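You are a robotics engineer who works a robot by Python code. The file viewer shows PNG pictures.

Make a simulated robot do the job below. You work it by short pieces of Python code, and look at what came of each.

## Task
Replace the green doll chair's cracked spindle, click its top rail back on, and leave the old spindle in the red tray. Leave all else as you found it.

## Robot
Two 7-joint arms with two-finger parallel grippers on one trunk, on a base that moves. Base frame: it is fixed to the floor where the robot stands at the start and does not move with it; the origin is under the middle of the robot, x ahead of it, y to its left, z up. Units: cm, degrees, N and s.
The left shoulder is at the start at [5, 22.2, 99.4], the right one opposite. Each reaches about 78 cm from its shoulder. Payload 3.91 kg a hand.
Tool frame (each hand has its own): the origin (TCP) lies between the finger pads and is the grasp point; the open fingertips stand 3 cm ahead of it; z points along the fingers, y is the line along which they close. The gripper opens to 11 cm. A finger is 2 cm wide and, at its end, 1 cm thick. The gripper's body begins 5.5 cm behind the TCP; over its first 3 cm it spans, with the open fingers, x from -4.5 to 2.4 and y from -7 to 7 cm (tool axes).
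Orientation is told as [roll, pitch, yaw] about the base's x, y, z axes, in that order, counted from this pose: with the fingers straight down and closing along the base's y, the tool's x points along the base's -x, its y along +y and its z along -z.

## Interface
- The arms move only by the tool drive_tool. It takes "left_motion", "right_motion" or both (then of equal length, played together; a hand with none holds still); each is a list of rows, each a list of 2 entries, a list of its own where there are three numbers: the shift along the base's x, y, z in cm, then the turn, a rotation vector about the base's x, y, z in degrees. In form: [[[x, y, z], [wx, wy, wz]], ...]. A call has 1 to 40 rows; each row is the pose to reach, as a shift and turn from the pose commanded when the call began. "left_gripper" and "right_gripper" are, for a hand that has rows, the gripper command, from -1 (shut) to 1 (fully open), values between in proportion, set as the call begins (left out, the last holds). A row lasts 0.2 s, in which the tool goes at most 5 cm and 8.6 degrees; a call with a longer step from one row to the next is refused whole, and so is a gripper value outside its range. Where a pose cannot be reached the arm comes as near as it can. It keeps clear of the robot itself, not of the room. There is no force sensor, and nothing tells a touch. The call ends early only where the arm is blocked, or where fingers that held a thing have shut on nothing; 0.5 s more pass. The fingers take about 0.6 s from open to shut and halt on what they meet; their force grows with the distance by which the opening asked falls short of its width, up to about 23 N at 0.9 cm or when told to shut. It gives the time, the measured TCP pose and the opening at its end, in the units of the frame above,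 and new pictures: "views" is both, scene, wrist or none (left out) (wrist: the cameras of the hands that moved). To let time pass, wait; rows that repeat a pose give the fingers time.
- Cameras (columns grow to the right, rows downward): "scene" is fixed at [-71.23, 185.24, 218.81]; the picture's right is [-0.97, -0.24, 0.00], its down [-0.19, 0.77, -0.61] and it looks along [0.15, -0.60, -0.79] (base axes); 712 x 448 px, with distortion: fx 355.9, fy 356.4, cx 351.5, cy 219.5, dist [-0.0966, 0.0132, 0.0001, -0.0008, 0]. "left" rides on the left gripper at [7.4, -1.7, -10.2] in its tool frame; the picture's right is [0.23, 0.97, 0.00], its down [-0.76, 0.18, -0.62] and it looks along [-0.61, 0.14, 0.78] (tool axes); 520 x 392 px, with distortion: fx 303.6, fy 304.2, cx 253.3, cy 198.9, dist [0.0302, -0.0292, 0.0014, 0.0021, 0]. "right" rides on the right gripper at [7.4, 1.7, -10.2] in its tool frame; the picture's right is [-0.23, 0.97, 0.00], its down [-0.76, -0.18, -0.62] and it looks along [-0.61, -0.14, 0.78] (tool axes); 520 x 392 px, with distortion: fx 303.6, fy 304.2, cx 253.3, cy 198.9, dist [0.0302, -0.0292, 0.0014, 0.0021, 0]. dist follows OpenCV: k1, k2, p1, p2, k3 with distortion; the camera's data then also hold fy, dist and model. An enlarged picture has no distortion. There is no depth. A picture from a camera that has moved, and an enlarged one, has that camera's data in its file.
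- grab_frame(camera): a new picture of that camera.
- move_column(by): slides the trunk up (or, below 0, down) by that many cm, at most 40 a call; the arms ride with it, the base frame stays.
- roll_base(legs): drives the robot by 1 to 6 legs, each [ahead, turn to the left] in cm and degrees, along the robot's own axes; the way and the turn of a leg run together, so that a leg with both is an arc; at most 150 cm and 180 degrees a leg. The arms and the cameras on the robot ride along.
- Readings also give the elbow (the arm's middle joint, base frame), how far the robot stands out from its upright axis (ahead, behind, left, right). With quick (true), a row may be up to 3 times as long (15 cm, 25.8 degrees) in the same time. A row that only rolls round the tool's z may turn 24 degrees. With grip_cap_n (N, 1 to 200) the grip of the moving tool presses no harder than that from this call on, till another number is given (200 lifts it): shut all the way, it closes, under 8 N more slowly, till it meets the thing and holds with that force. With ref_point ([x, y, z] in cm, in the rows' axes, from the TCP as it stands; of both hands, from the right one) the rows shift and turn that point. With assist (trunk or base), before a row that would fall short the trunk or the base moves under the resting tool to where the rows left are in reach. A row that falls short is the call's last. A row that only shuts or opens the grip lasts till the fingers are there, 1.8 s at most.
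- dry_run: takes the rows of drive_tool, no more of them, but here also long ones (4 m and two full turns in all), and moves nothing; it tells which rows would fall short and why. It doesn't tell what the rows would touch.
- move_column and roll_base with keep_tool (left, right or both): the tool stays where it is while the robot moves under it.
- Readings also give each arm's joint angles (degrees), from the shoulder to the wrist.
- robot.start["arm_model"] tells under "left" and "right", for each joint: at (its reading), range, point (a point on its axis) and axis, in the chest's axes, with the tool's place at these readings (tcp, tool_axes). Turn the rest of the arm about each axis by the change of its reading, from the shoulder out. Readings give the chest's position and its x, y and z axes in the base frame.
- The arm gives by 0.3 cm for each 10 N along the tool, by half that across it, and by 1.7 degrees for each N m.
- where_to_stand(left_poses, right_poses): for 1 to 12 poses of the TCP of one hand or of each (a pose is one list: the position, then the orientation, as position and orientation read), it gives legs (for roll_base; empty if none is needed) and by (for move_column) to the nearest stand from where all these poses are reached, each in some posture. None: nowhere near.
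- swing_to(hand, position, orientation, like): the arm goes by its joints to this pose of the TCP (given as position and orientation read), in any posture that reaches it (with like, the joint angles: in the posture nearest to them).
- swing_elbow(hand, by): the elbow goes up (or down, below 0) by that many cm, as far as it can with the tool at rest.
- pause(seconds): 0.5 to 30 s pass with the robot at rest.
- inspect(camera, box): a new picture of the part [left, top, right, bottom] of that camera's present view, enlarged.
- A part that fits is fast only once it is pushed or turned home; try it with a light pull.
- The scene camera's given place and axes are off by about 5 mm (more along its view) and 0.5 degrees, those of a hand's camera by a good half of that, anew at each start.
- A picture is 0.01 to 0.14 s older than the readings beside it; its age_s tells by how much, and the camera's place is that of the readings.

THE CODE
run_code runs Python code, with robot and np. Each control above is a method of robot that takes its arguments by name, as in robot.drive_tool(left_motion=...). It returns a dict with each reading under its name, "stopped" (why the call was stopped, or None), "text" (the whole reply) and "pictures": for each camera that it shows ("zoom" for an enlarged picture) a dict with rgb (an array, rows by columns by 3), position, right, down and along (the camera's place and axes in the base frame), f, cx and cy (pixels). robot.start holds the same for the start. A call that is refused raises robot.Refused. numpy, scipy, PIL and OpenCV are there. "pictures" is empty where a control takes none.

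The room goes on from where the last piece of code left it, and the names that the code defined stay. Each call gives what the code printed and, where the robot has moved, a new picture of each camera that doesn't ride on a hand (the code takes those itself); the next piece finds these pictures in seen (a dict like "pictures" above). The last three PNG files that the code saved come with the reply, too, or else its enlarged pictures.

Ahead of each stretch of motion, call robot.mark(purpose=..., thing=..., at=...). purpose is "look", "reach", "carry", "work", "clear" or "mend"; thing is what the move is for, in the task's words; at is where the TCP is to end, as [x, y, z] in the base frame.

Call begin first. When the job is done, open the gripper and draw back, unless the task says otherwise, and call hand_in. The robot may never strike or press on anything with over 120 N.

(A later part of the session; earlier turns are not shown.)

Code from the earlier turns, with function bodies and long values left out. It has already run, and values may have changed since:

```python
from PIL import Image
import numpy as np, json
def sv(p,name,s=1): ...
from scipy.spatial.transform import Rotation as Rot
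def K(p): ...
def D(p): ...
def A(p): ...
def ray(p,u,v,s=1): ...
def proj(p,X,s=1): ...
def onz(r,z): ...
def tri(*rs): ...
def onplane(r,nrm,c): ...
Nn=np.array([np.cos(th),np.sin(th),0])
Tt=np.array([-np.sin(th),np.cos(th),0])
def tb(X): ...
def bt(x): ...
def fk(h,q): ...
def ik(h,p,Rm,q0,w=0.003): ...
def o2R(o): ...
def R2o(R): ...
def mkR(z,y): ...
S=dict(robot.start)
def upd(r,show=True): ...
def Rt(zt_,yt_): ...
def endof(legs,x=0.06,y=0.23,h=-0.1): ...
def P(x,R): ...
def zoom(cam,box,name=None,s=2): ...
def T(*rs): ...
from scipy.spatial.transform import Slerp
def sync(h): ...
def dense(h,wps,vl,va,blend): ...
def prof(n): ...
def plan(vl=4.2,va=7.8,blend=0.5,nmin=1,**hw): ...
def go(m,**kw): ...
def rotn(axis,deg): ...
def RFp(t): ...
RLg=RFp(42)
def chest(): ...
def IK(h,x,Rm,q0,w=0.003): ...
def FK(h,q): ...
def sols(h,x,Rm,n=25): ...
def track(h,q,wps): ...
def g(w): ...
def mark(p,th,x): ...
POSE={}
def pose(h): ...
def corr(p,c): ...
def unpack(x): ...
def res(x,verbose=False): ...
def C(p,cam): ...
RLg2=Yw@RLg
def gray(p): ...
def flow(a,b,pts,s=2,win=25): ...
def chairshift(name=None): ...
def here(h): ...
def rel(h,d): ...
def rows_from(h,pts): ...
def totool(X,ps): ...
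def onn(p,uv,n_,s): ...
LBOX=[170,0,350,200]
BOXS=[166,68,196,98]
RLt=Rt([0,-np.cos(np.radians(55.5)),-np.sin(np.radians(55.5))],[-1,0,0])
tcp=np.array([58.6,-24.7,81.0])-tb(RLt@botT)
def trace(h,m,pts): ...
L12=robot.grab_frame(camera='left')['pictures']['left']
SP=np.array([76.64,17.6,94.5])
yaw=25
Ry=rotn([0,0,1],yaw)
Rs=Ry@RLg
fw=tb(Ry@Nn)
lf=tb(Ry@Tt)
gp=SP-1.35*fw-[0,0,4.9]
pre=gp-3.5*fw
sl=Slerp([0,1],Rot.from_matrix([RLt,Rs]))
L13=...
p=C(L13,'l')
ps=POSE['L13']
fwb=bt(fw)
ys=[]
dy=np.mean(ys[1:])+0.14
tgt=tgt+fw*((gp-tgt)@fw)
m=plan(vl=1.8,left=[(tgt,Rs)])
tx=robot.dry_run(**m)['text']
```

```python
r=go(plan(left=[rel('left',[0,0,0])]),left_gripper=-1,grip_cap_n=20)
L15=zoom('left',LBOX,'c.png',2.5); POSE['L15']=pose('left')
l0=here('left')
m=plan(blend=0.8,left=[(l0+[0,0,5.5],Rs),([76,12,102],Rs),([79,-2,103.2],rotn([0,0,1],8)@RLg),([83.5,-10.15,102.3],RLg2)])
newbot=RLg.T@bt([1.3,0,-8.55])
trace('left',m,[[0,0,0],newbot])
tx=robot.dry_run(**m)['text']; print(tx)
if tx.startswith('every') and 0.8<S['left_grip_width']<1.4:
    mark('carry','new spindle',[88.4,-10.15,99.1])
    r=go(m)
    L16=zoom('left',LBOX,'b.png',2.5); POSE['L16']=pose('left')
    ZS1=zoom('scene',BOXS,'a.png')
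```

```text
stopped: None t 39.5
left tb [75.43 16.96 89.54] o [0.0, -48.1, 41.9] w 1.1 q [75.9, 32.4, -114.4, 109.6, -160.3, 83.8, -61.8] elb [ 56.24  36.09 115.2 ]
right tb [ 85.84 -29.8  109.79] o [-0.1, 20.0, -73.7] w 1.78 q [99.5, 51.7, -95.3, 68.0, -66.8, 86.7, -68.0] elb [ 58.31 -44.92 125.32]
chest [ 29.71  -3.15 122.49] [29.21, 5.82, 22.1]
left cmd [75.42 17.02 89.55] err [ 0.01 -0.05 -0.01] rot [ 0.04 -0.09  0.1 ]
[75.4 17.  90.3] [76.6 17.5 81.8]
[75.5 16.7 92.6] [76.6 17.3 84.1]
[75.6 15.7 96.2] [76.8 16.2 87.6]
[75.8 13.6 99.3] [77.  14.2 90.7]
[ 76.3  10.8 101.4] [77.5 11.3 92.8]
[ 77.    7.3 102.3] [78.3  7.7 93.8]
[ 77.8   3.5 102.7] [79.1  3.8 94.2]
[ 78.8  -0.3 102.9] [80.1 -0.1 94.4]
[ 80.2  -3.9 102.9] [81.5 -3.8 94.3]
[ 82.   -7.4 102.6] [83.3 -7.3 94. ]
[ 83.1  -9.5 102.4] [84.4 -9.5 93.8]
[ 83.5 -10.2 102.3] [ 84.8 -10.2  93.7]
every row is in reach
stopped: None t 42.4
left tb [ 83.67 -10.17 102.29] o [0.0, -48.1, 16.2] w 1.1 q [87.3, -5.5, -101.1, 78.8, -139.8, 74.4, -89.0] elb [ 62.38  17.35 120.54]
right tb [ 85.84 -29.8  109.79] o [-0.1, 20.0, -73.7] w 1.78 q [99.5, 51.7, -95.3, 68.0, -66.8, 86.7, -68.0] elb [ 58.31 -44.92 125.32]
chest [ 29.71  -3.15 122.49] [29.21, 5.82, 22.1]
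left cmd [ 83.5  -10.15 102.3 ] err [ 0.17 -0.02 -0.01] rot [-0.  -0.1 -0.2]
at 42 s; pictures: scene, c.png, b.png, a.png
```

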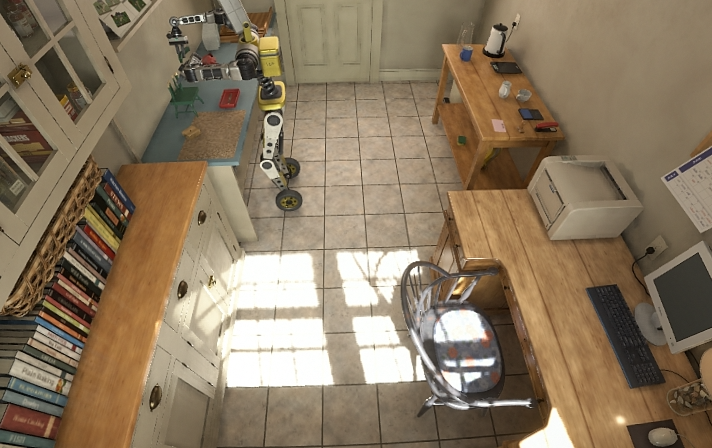

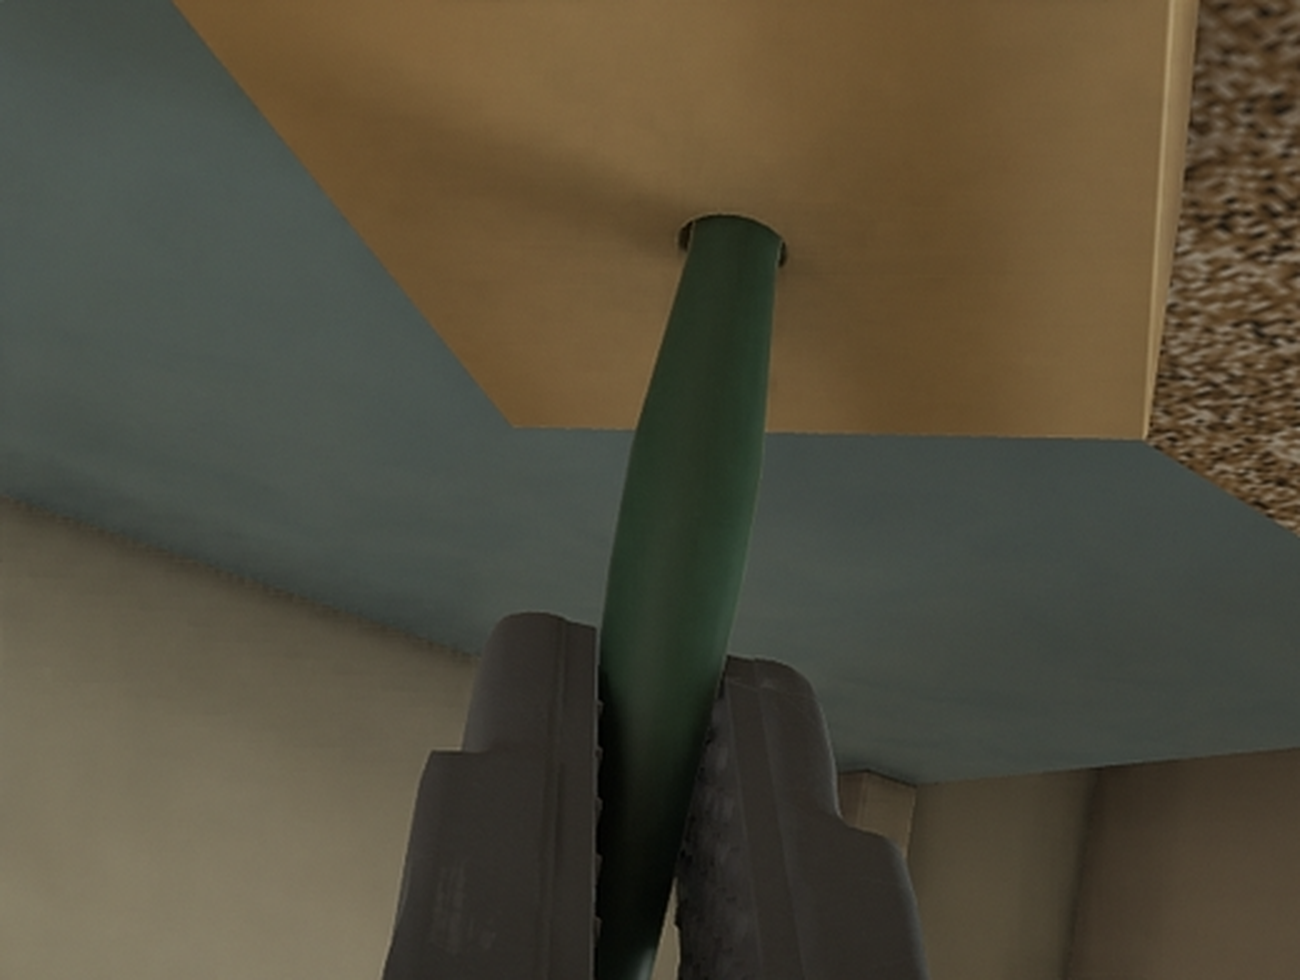

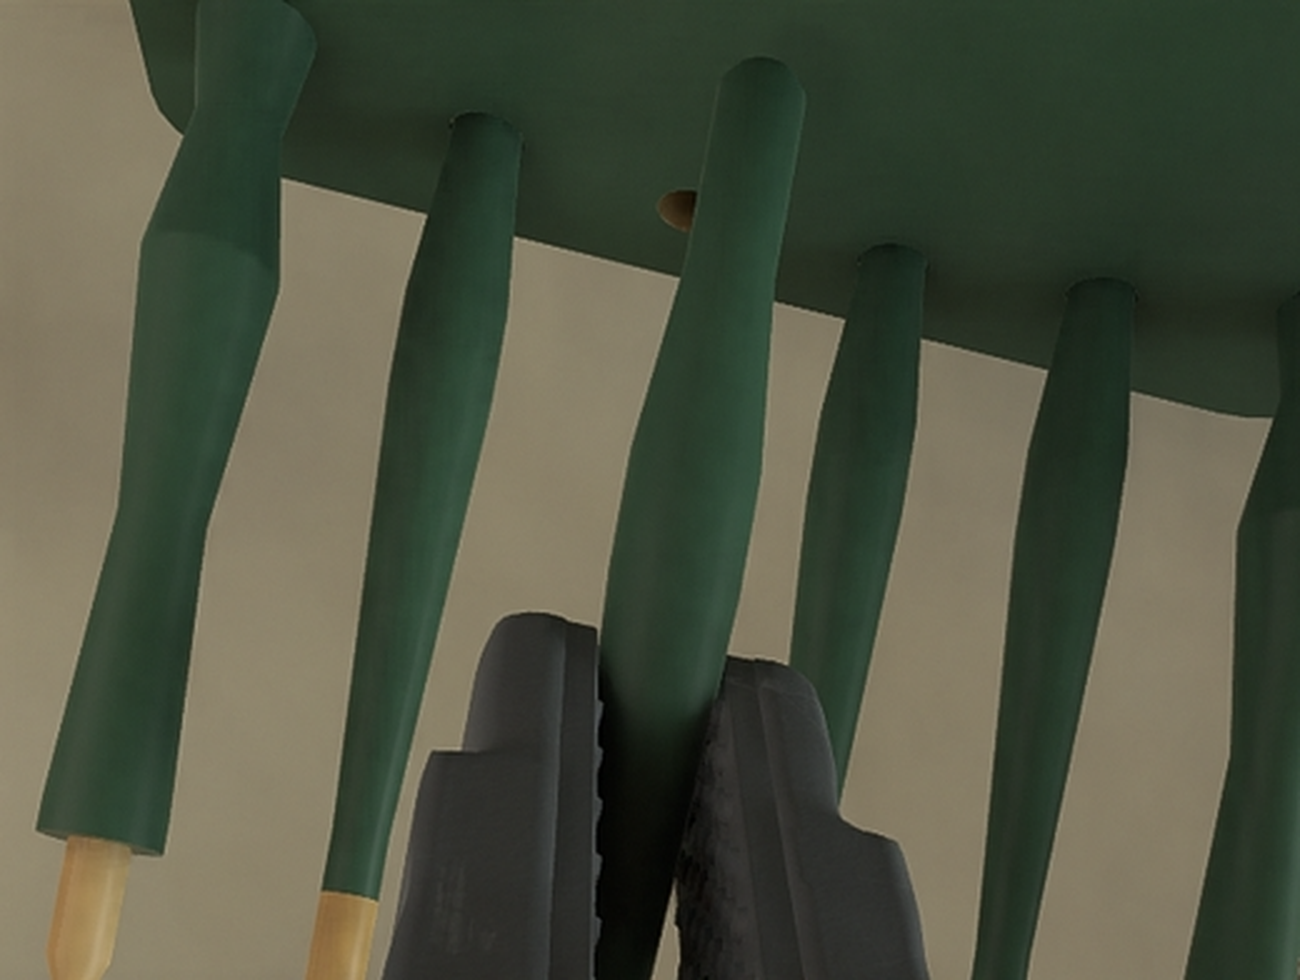

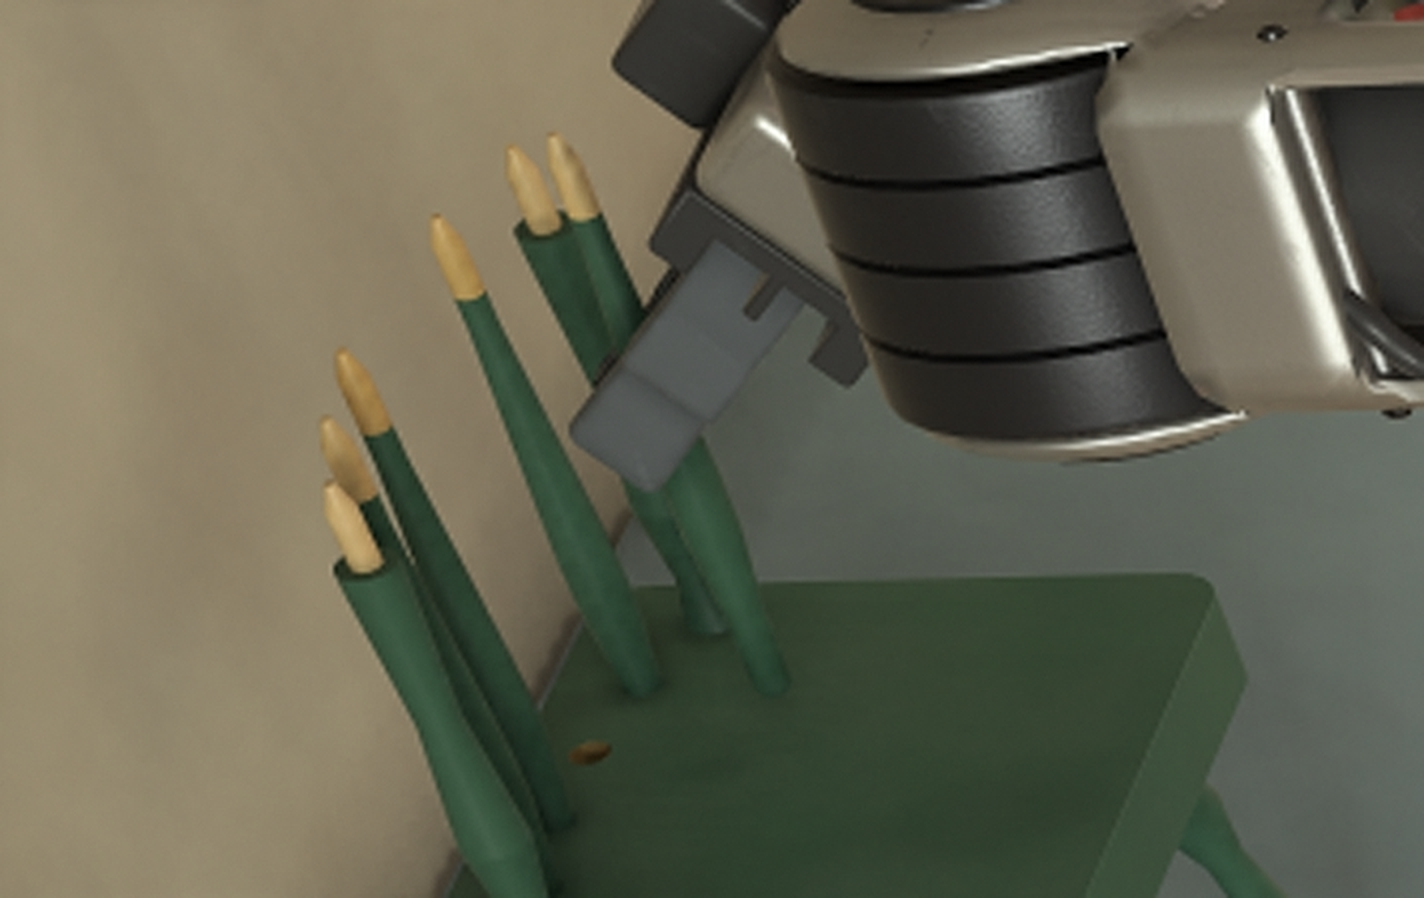

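```python
pz=C(ZS1,'s')
def ont(p,uv,t_,s=2): return tb(onplane(ray(p,*uv,s),Tt,t_))
top=ont(pz,(554,135),-10.15); bot=ont(pz,(772,686),-10.15); hol=ont(pz,(590,753),-10.15)
print(top,bot,hol, 'old',ont(pz,(639,105),-10.15),ont(pz,(868,653),-10.15))
p=C(L16,'l')
f1,f2=onn(p,(722,78),bot[0]+0.05,2.5),onn(p,(806,96),bot[0]+0.05,2.5); ft=(f1+f2)/2; print(ft,np.linalg.norm(f1-f2))
b1=(onn(p,(447,124),89.36,2.5)+onn(p,(524,141),89.36,2.5))/2; b3=(onn(p,(856,256),89.8,2.5)+onn(p,(928,268),89.8,2.5))/2
print(b1,b3,(b1+b3)/2,'hole edge',onn(p,(656,204),89.85,2.5))
d=np.array([hol[0]-bot[0],(b1+b3)[1]/2-ft[1],-0.75]); print(d)
if abs(d[1])<0.3 and 4.3<d[0]<5.4:
    r=go(plan(vl=2.2,left=[rel('left',d)]))
    L17=zoom('left',[215,0,335,90],'b.png',2.5); POSE['L17']=pose('left')
    BOXH=[173,86,185,98]
    ZS2=zoom('scene',BOXS,'a.png'); ZH2=zoom('scene',BOXH,'c.png',1.5)
```

```text
[ 84.51 -10.15 107.35] [ 84.95 -10.15  93.95] [ 89.75 -10.15  92.4 ] old [ 82.4  -10.15 107.97] [ 82.46 -10.15  94.7 ]
[ 85.   -10.03  94.03] 0.8718301698671526
[ 89.36 -12.88  92.48] [89.8  -7.26 92.58] [ 89.58 -10.07  92.53] hole edge [ 89.85 -10.55  92.56]
[ 4.8  -0.04 -0.75]
stopped: None t 43.6
left tb [ 88.31 -10.19 101.62] o [0.0, -48.0, 16.2] w 1.1 q [86.0, -9.1, -101.2, 64.5, -138.0, 66.3, -96.2] elb [ 62.1   15.48 119.89]
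right tb [ 85.84 -29.8  109.79] o [-0.1, 20.0, -73.7] w 1.78 q [99.5, 51.7, -95.3, 68.0, -66.8, 86.7, -68.0] elb [ 58.31 -44.92 125.32]
chest [ 29.72  -3.15 122.49] [29.21, 5.82, 22.1]
left cmd [ 88.3  -10.19 101.55] err [0.01 0.   0.07] rot [-0.  -0.  -0.2]
at 44 s; pictures: scene, b.png, a.png, c.png
```

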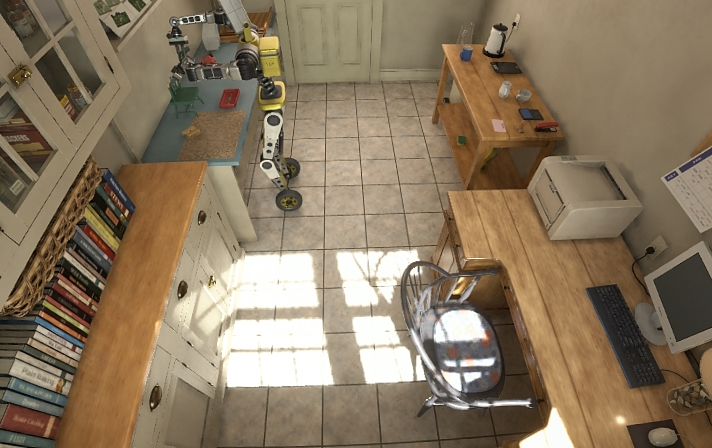

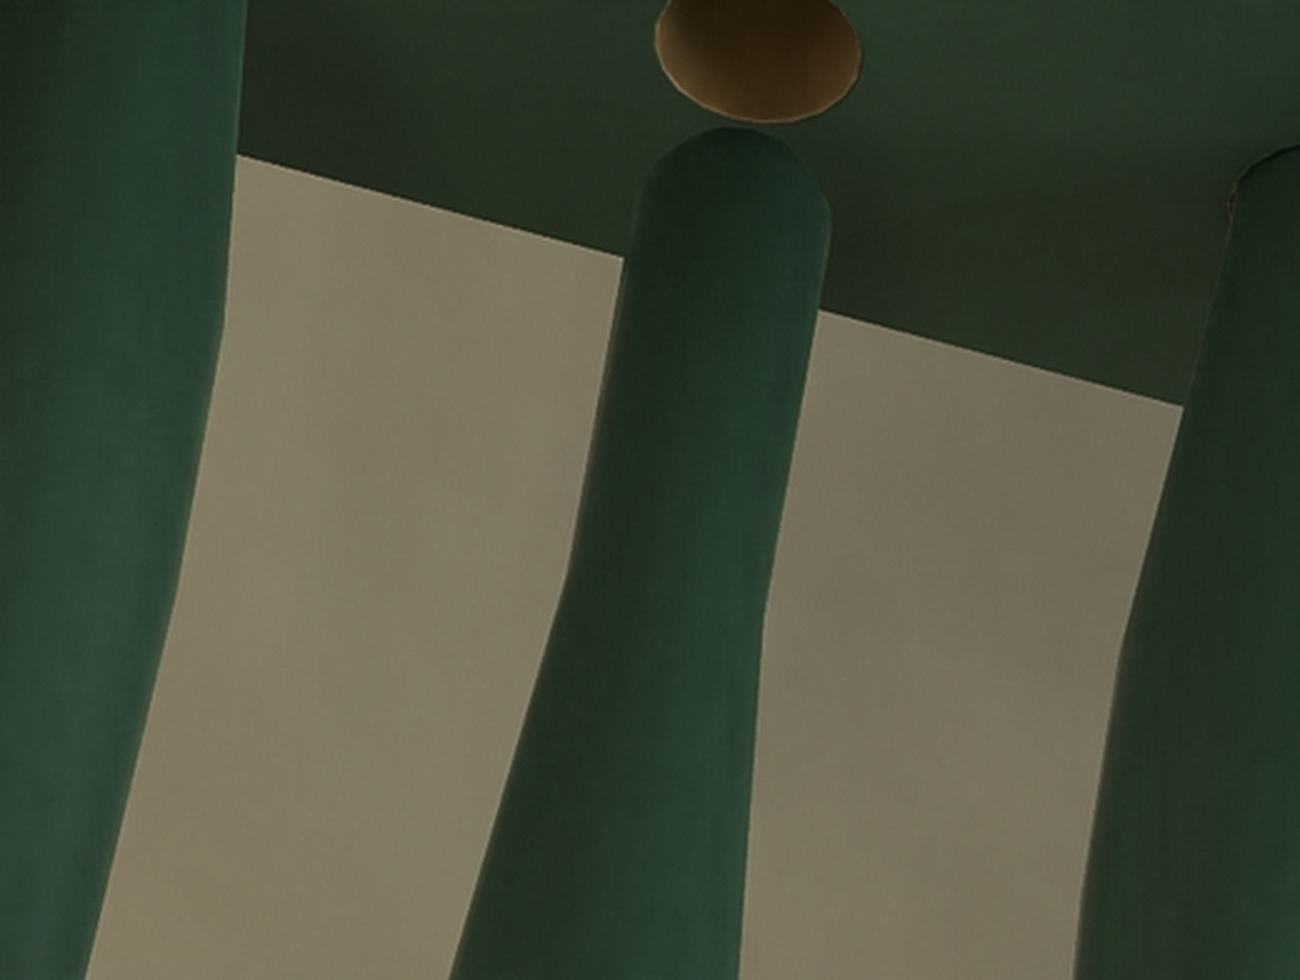

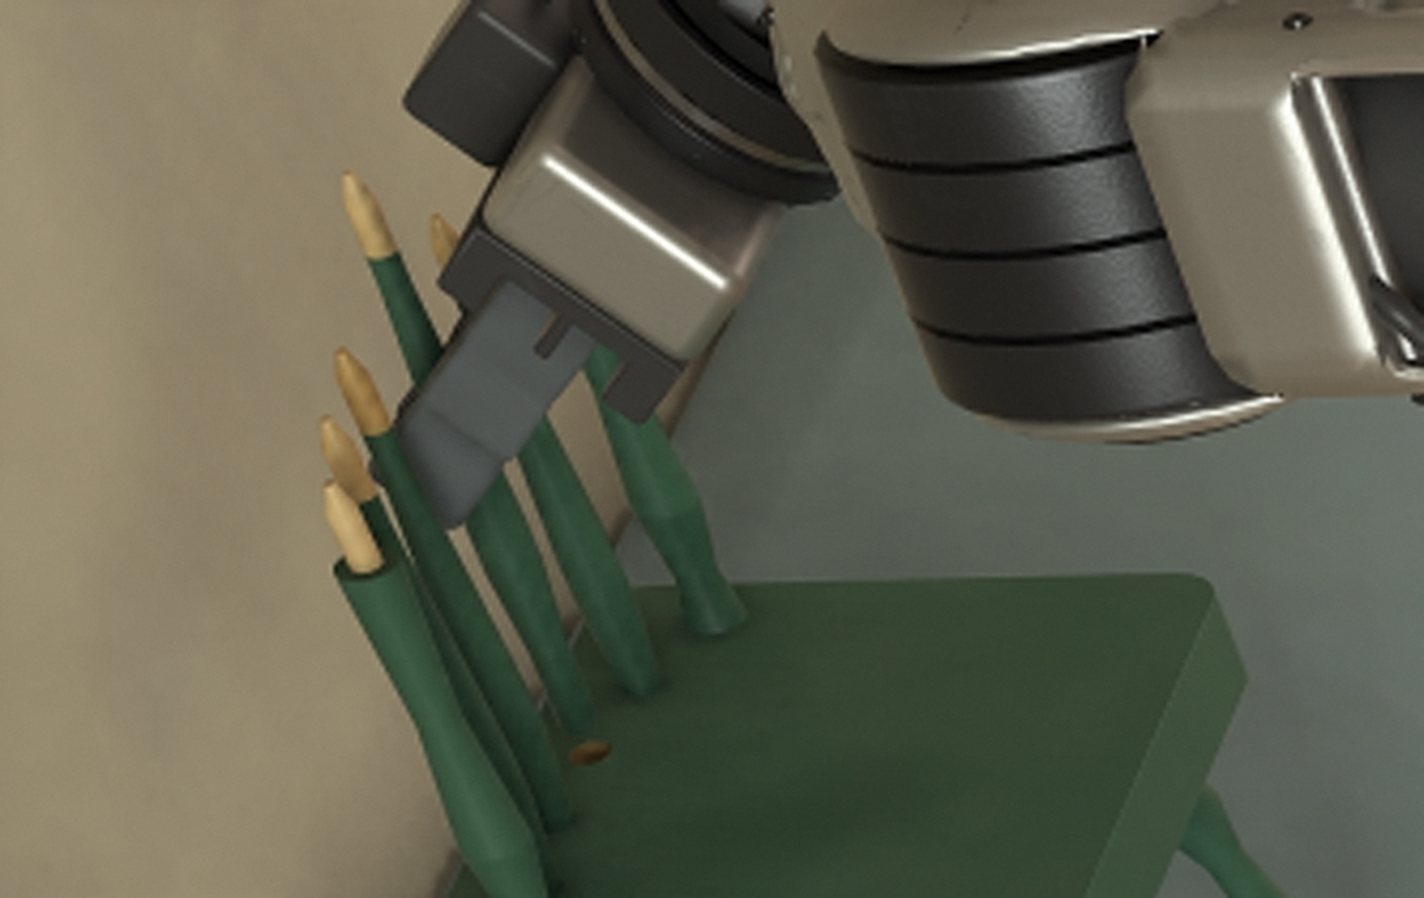

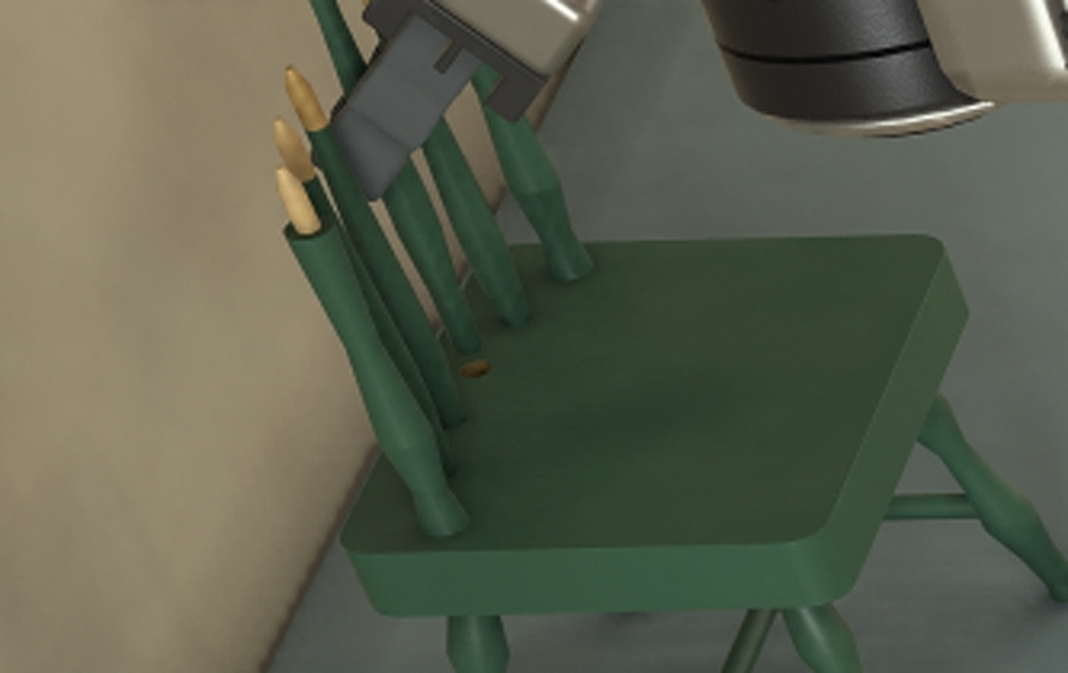

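```python
def avgzoom(cam,box,n=4):
    ps_=[zoom(cam,box) for _ in range(n)]; q=dict(ps_[0]); q['rgb']=np.mean([x['rgb'].astype(float) for x in ps_],0); return q
def crop(p,box,k,name,gain=1.0,s=2):
    a=np.clip(p['rgb'][box[1]//s:box[3]//s,box[0]//s:box[2]//s]*gain,0,255).astype(np.uint8)
    Image.fromarray(a).resize((a.shape[1]*k,a.shape[0]*k),Image.BICUBIC).save(name)
ZS2=avgzoom('scene',BOXS)
crop(ZS2,[500,620,680,800],10,'a.png',3.0)
pz=C(ZS2,'s'); print(ont(pz,(348,173),-10.15),ont(pz,(577,724),-10.15),ont(pz,(590,753),-10.15))
p=C(L17,'l')
for a,b in [((655,28),(861,68)),((641,178),(832,213)),((567,578),(766,610))]:
    f1,f2=onn(p,a,89.8,2.5),onn(p,b,89.8,2.5); print((f1+f2)/2,np.linalg.norm(f1-f2))
```

```text
[ 89.31 -10.15 106.62] [ 89.75 -10.15  93.15] [ 89.75 -10.15  92.4 ]
[ 89.8  -10.23  92.62] 0.9726950037676709
[ 89.8  -10.22  93.33] 0.8977567614726187
[ 89.8  -10.23  95.25] 0.9235615216901644
at 44 s; pictures: a.png
```

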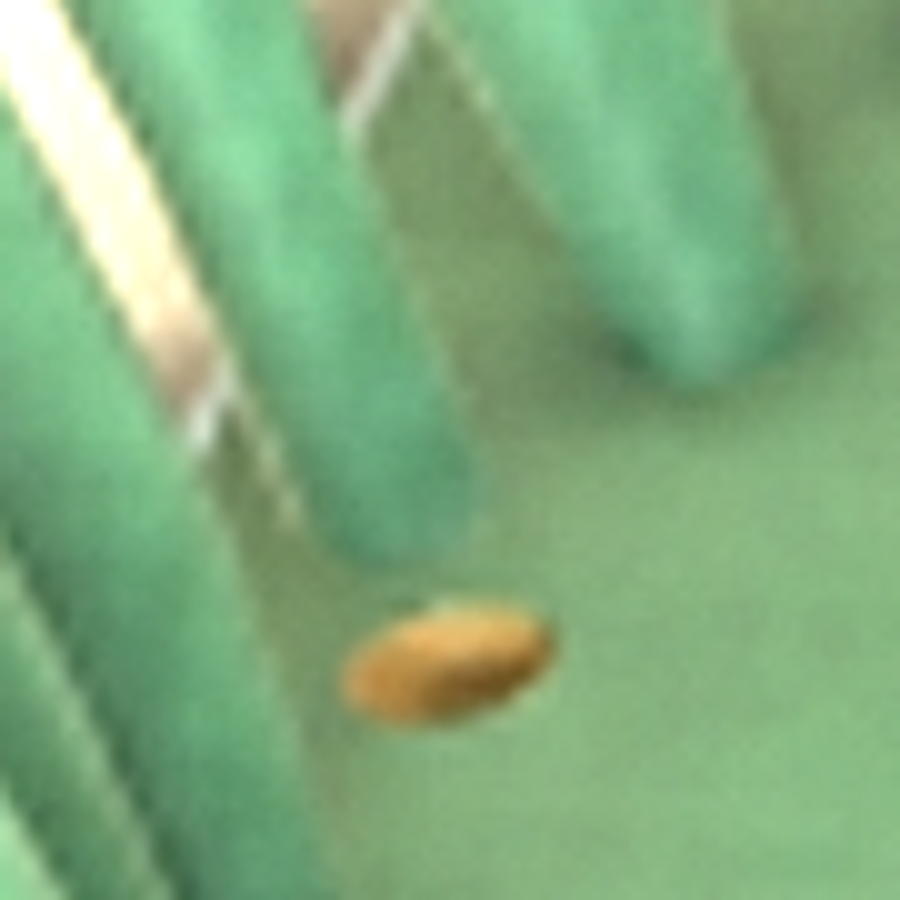

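```python
l0=here('left'); foot=l0+[1.4,0,-8.4]
def lp(dn,dz,ang):
    Rq=rotn([0,1,0],ang); return (foot+[dn,0,dz]+tb(Rq@bt(l0-foot)),Rq@RLg2)
mark('work','new spindle',lp(0.1,-2.65,1.85)[0])
r=go(dict(left_motion=rows_from('left',[lp(.06,-.15,1.0),lp(.1,-.35,1.85),lp(.1,-.55,1.85),lp(.1,-.8,1.85),lp(.1,-1.1,1.85)])))
L18=zoom('left',[215,0,335,90],'b.png',2.5); POSE['L18']=pose('left')
ZS3=avgzoom('scene',BOXS); sv(ZS3,'a.png',2); _=chairshift()
```

```text
stopped: None t 44.8
left tb [ 88.85 -10.23 100.57] o [0.2, -46.2, 16.0] w 1.1 q [84.9, -10.1, -101.1, 61.1, -136.2, 65.0, -98.6] elb [ 62.19  14.93 119.17]
right tb [ 85.85 -29.81 109.78] o [-0.1, 20.0, -73.7] w 1.78 q [99.5, 51.7, -95.3, 68.0, -66.8, 86.7, -68.0] elb [ 58.31 -44.92 125.32]
chest [ 29.72  -3.15 122.49] [29.21, 5.82, 22.1]
left cmd [ 88.67 -10.19 100.49] err [ 0.18 -0.03  0.08] rot [ 0.15 -0.05 -0.26]
{'footBL': [0.0, -0.0], 'footFL': [-0.0, -0.0], 'footFR': [-0.0, 0.0], 'seatBL': [0.0, -0.0], 'seatFL': [-0.0, 0.0], 'tip5': [0.01, -0.0], 'tip3': [-0.76, -1.44]}
at 45 s; pictures: scene, b.png, a.png
```

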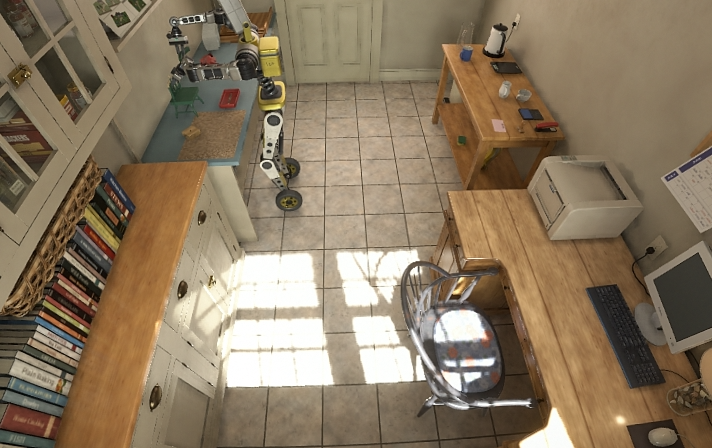

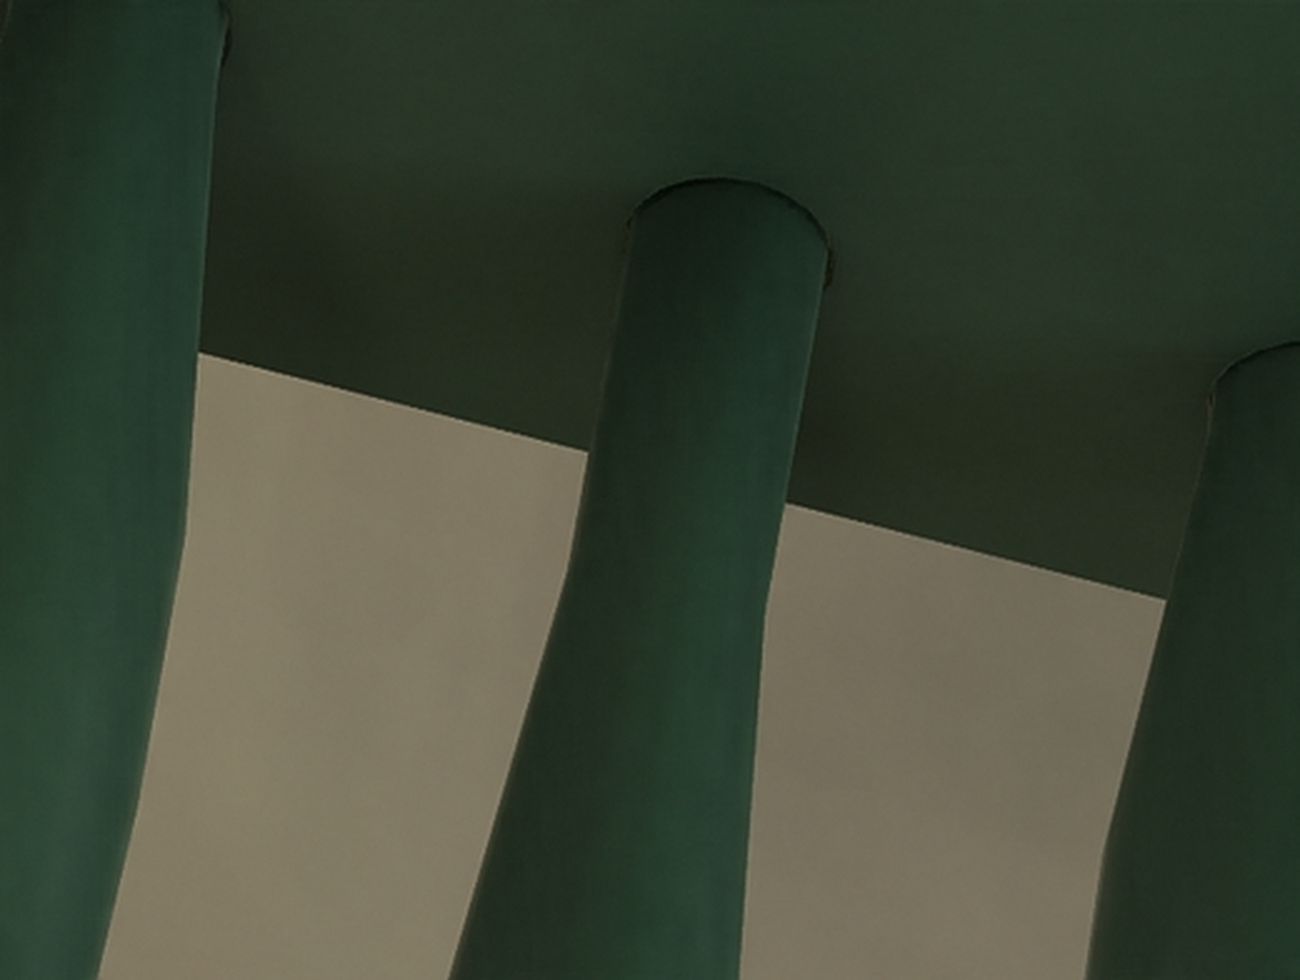

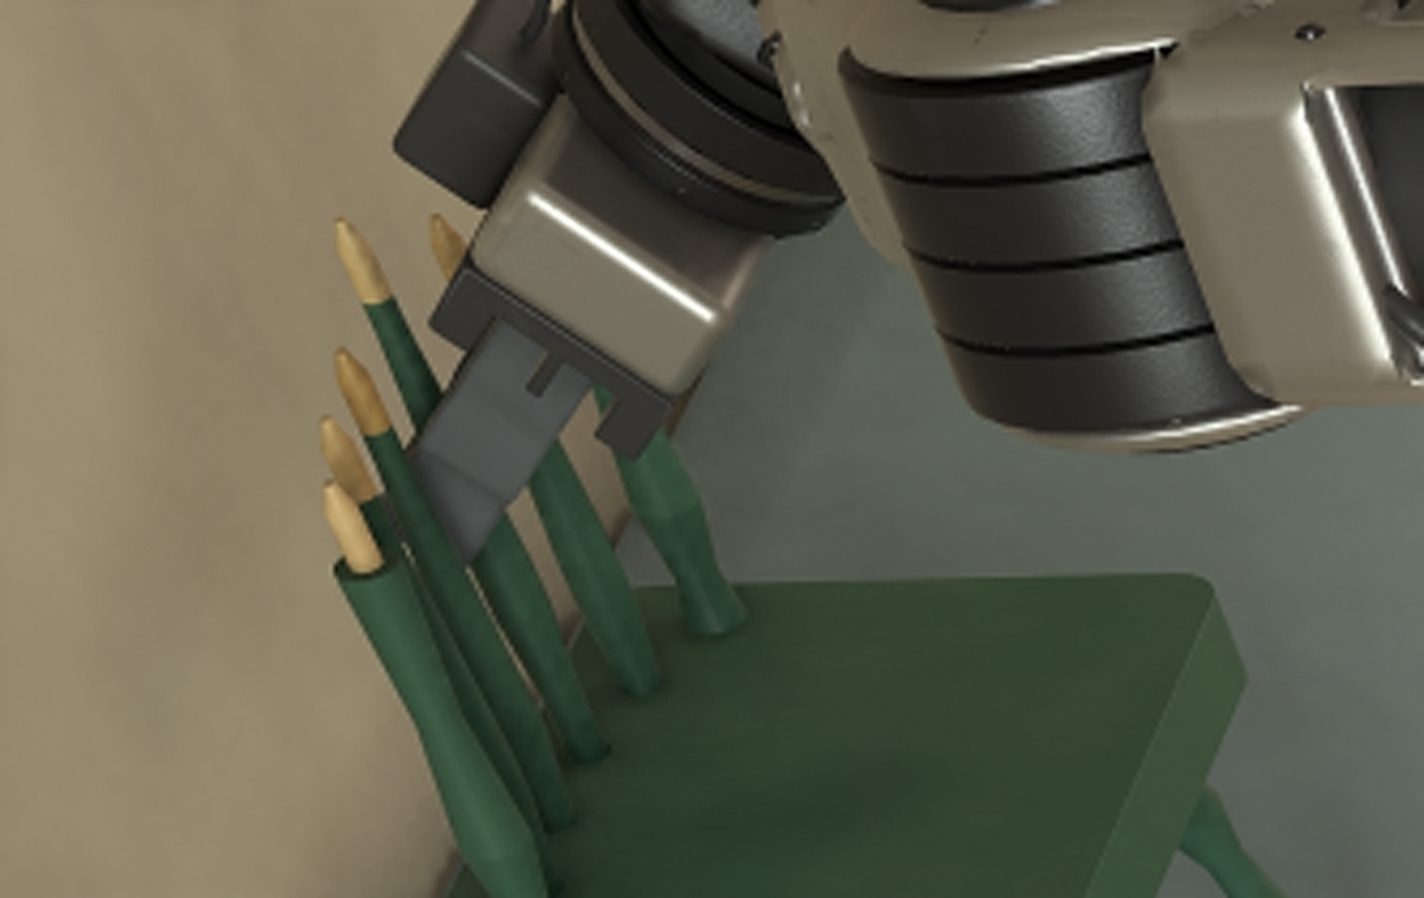

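```python
top=ont(pz,(341,220),-10.15); print(top)
dz=104.0-top[2]-0.22
r=go(plan(nmin=5,left=[rel('left',[-0.04,0,dz])]))
L19=zoom('left',LBOX,'b.png',2.5); POSE['L19']=pose('left')
ZS4=avgzoom('scene',BOXS); sv(ZS4,'a.png',2); _=chairshift()
```

```text
[ 89.92 -10.15 105.54]
stopped: None t 46.1
left tb [ 88.86 -10.22  99.15] o [0.1, -46.5, 16.2] w 1.1 q [83.4, -10.5, -102.3, 60.1, -137.7, 63.7, -97.5] elb [ 62.03  14.78 118.48]
right tb [ 85.79 -29.79 109.83] o [0.0, 20.0, -73.7] w 1.78 q [99.4, 51.7, -95.3, 68.0, -66.8, 86.7, -68.0] elb [ 58.08 -44.6  125.55]
chest [ 29.5   -2.97 122.31] [29.21, 5.82, 22.1]
left cmd [ 88.63 -10.2   98.73] err [ 0.23 -0.02  0.42] rot [ 0.08 -0.35 -0.13]
{'footBL': [-0.0, -0.0], 'footFL': [0.0, 0.0], 'footFR': [-0.0, -0.0], 'seatBL': [-0.0, 0.0], 'seatFL': [-0.0, 0.0], 'tip5': [-0.0, -0.0], 'tip3': [-0.12, 0.02]}
at 46 s; pictures: scene, b.png, a.png
```

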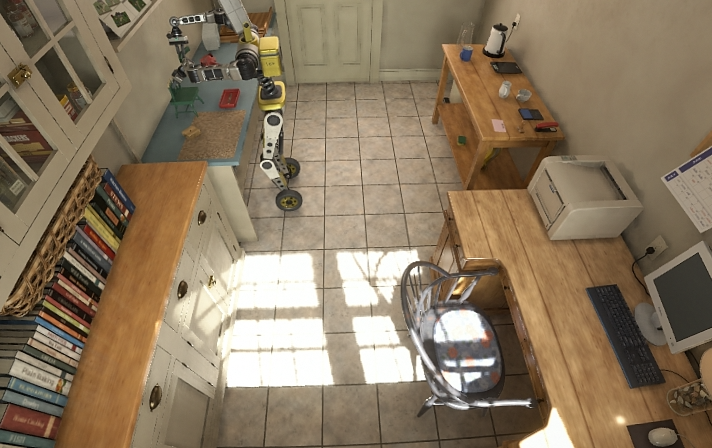

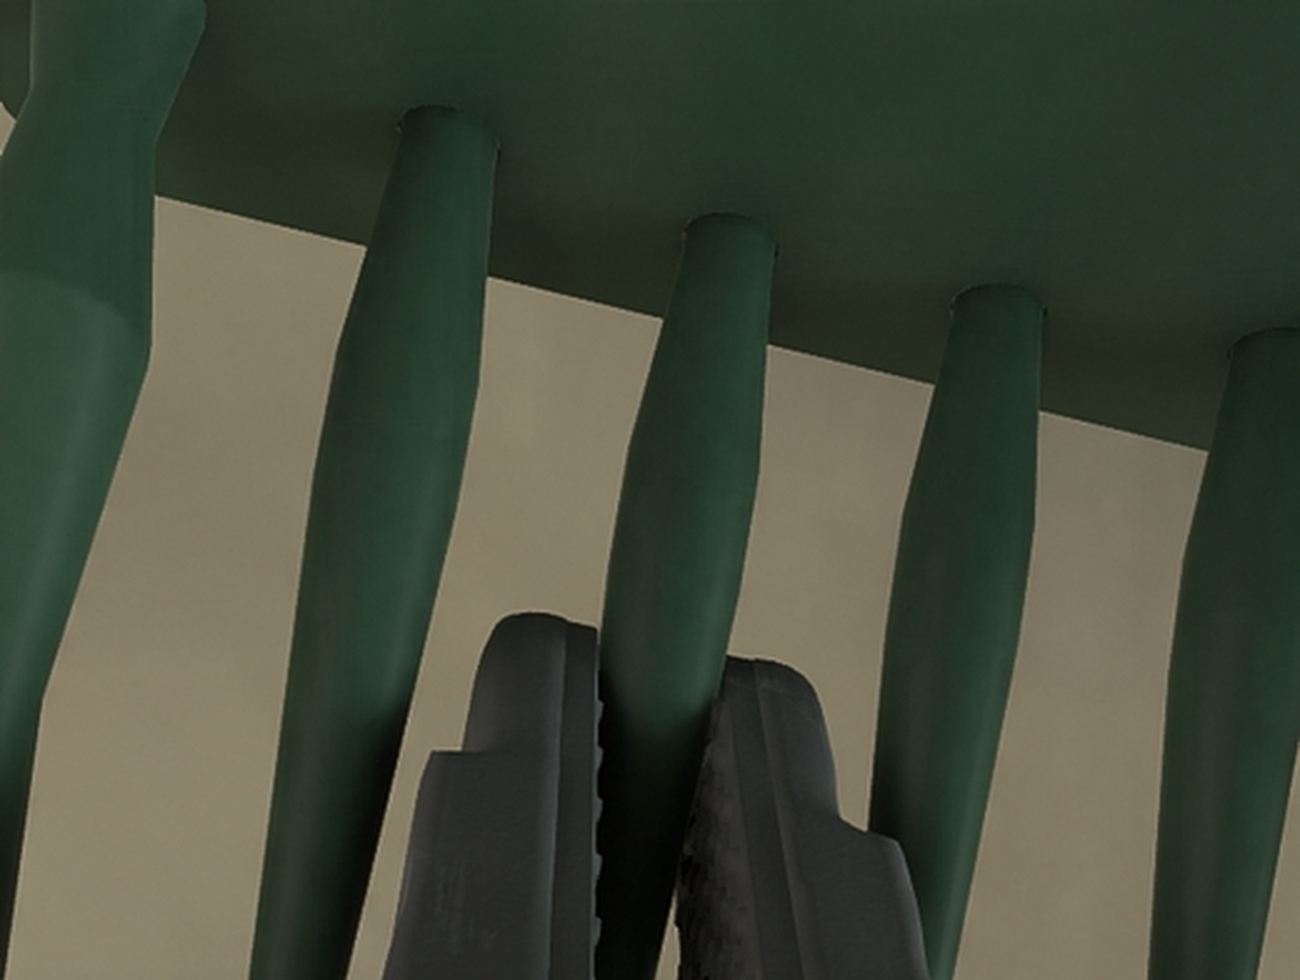

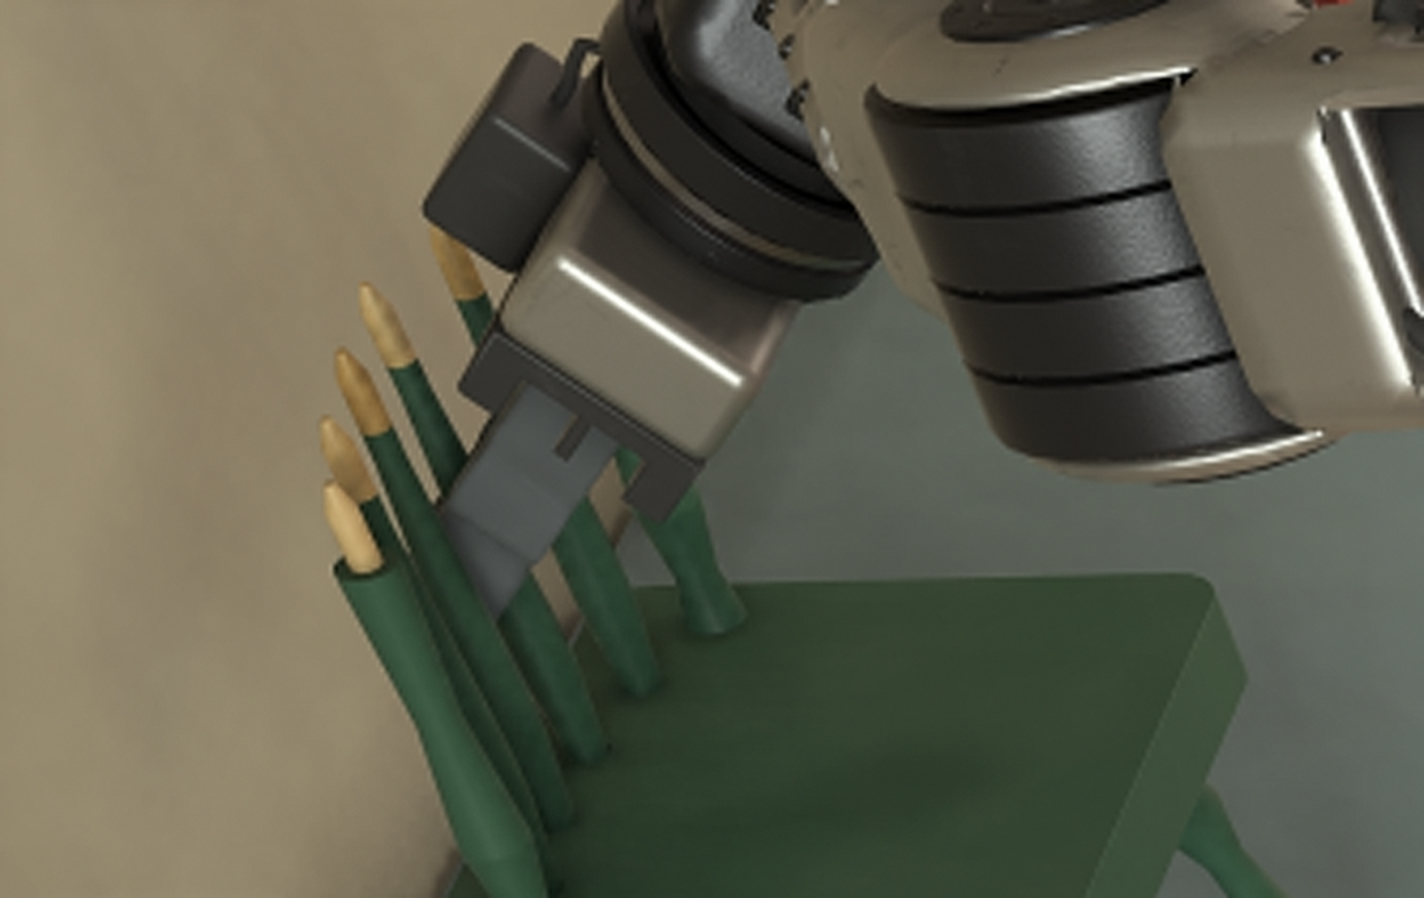

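```python
top=ont(pz,(367,285),-10.15); print(top)
mark('clear','new spindle',[80,-8.65,102])
r=go(plan(nmin=2,left=[rel('left',[-0.13,0,0.3])]))
r=go(plan(left=[rel('left',[0,0,0.03])]),left_gripper=g(1.7))
L20=zoom('left',LBOX,'b.png',2.5); POSE['L20']=pose('left')
ZS5=avgzoom('scene',BOXS); sv(ZS5,'a.png',2); _=chairshift()
```

```text
[ 90.   -10.15 104.01]
stopped: None t 46.8
left tb [ 88.63 -10.15  99.16] o [0.3, -46.4, 16.1] w 1.07 q [82.5, -10.1, -101.1, 60.7, -139.0, 64.5, -97.9] elb [ 61.57  14.98 118.29]
right tb [ 85.83 -29.79 109.8 ] o [0.0, 20.0, -73.7] w 1.78 q [99.3, 51.7, -95.3, 68.1, -66.8, 86.5, -68.0] elb [ 58.08 -44.6  125.55]
chest [ 29.65  -2.98 122.43] [29.21, 5.82, 22.1]
left cmd [ 88.5  -10.2   99.03] err [0.13 0.05 0.13] rot [ 0.22 -0.25 -0.08]
stopped: None t 47.6
left tb [ 88.65 -10.16  99.15] o [0.2, -45.9, 16.1] w 1.64 q [82.5, -10.2, -100.9, 60.3, -138.3, 64.5, -98.5] elb [ 62.07  15.24 118.09]
right tb [ 85.84 -29.81 109.79] o [-0.1, 20.0, -73.7] w 1.78 q [99.3, 51.7, -95.3, 68.1, -66.8, 86.5, -68.0] elb [ 58.08 -44.6  125.55]
chest [ 29.66  -2.99 122.43] [29.21, 5.82, 22.1]
left cmd [ 88.5  -10.2   99.06] err [0.15 0.04 0.09] rot [ 0.15  0.25 -0.16]
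{'footBL': [-0.02, -0.04], 'footFL': [-0.02, 0.0], 'footFR': [0.0, -0.01], 'seatBL': [-0.02, -0.02], 'seatFL': [-0.03, -0.01], 'tip5': [-0.02, -0.02], 'tip3': [-0.03, 0.01]}
at 48 s; pictures: scene, b.png, a.png
```

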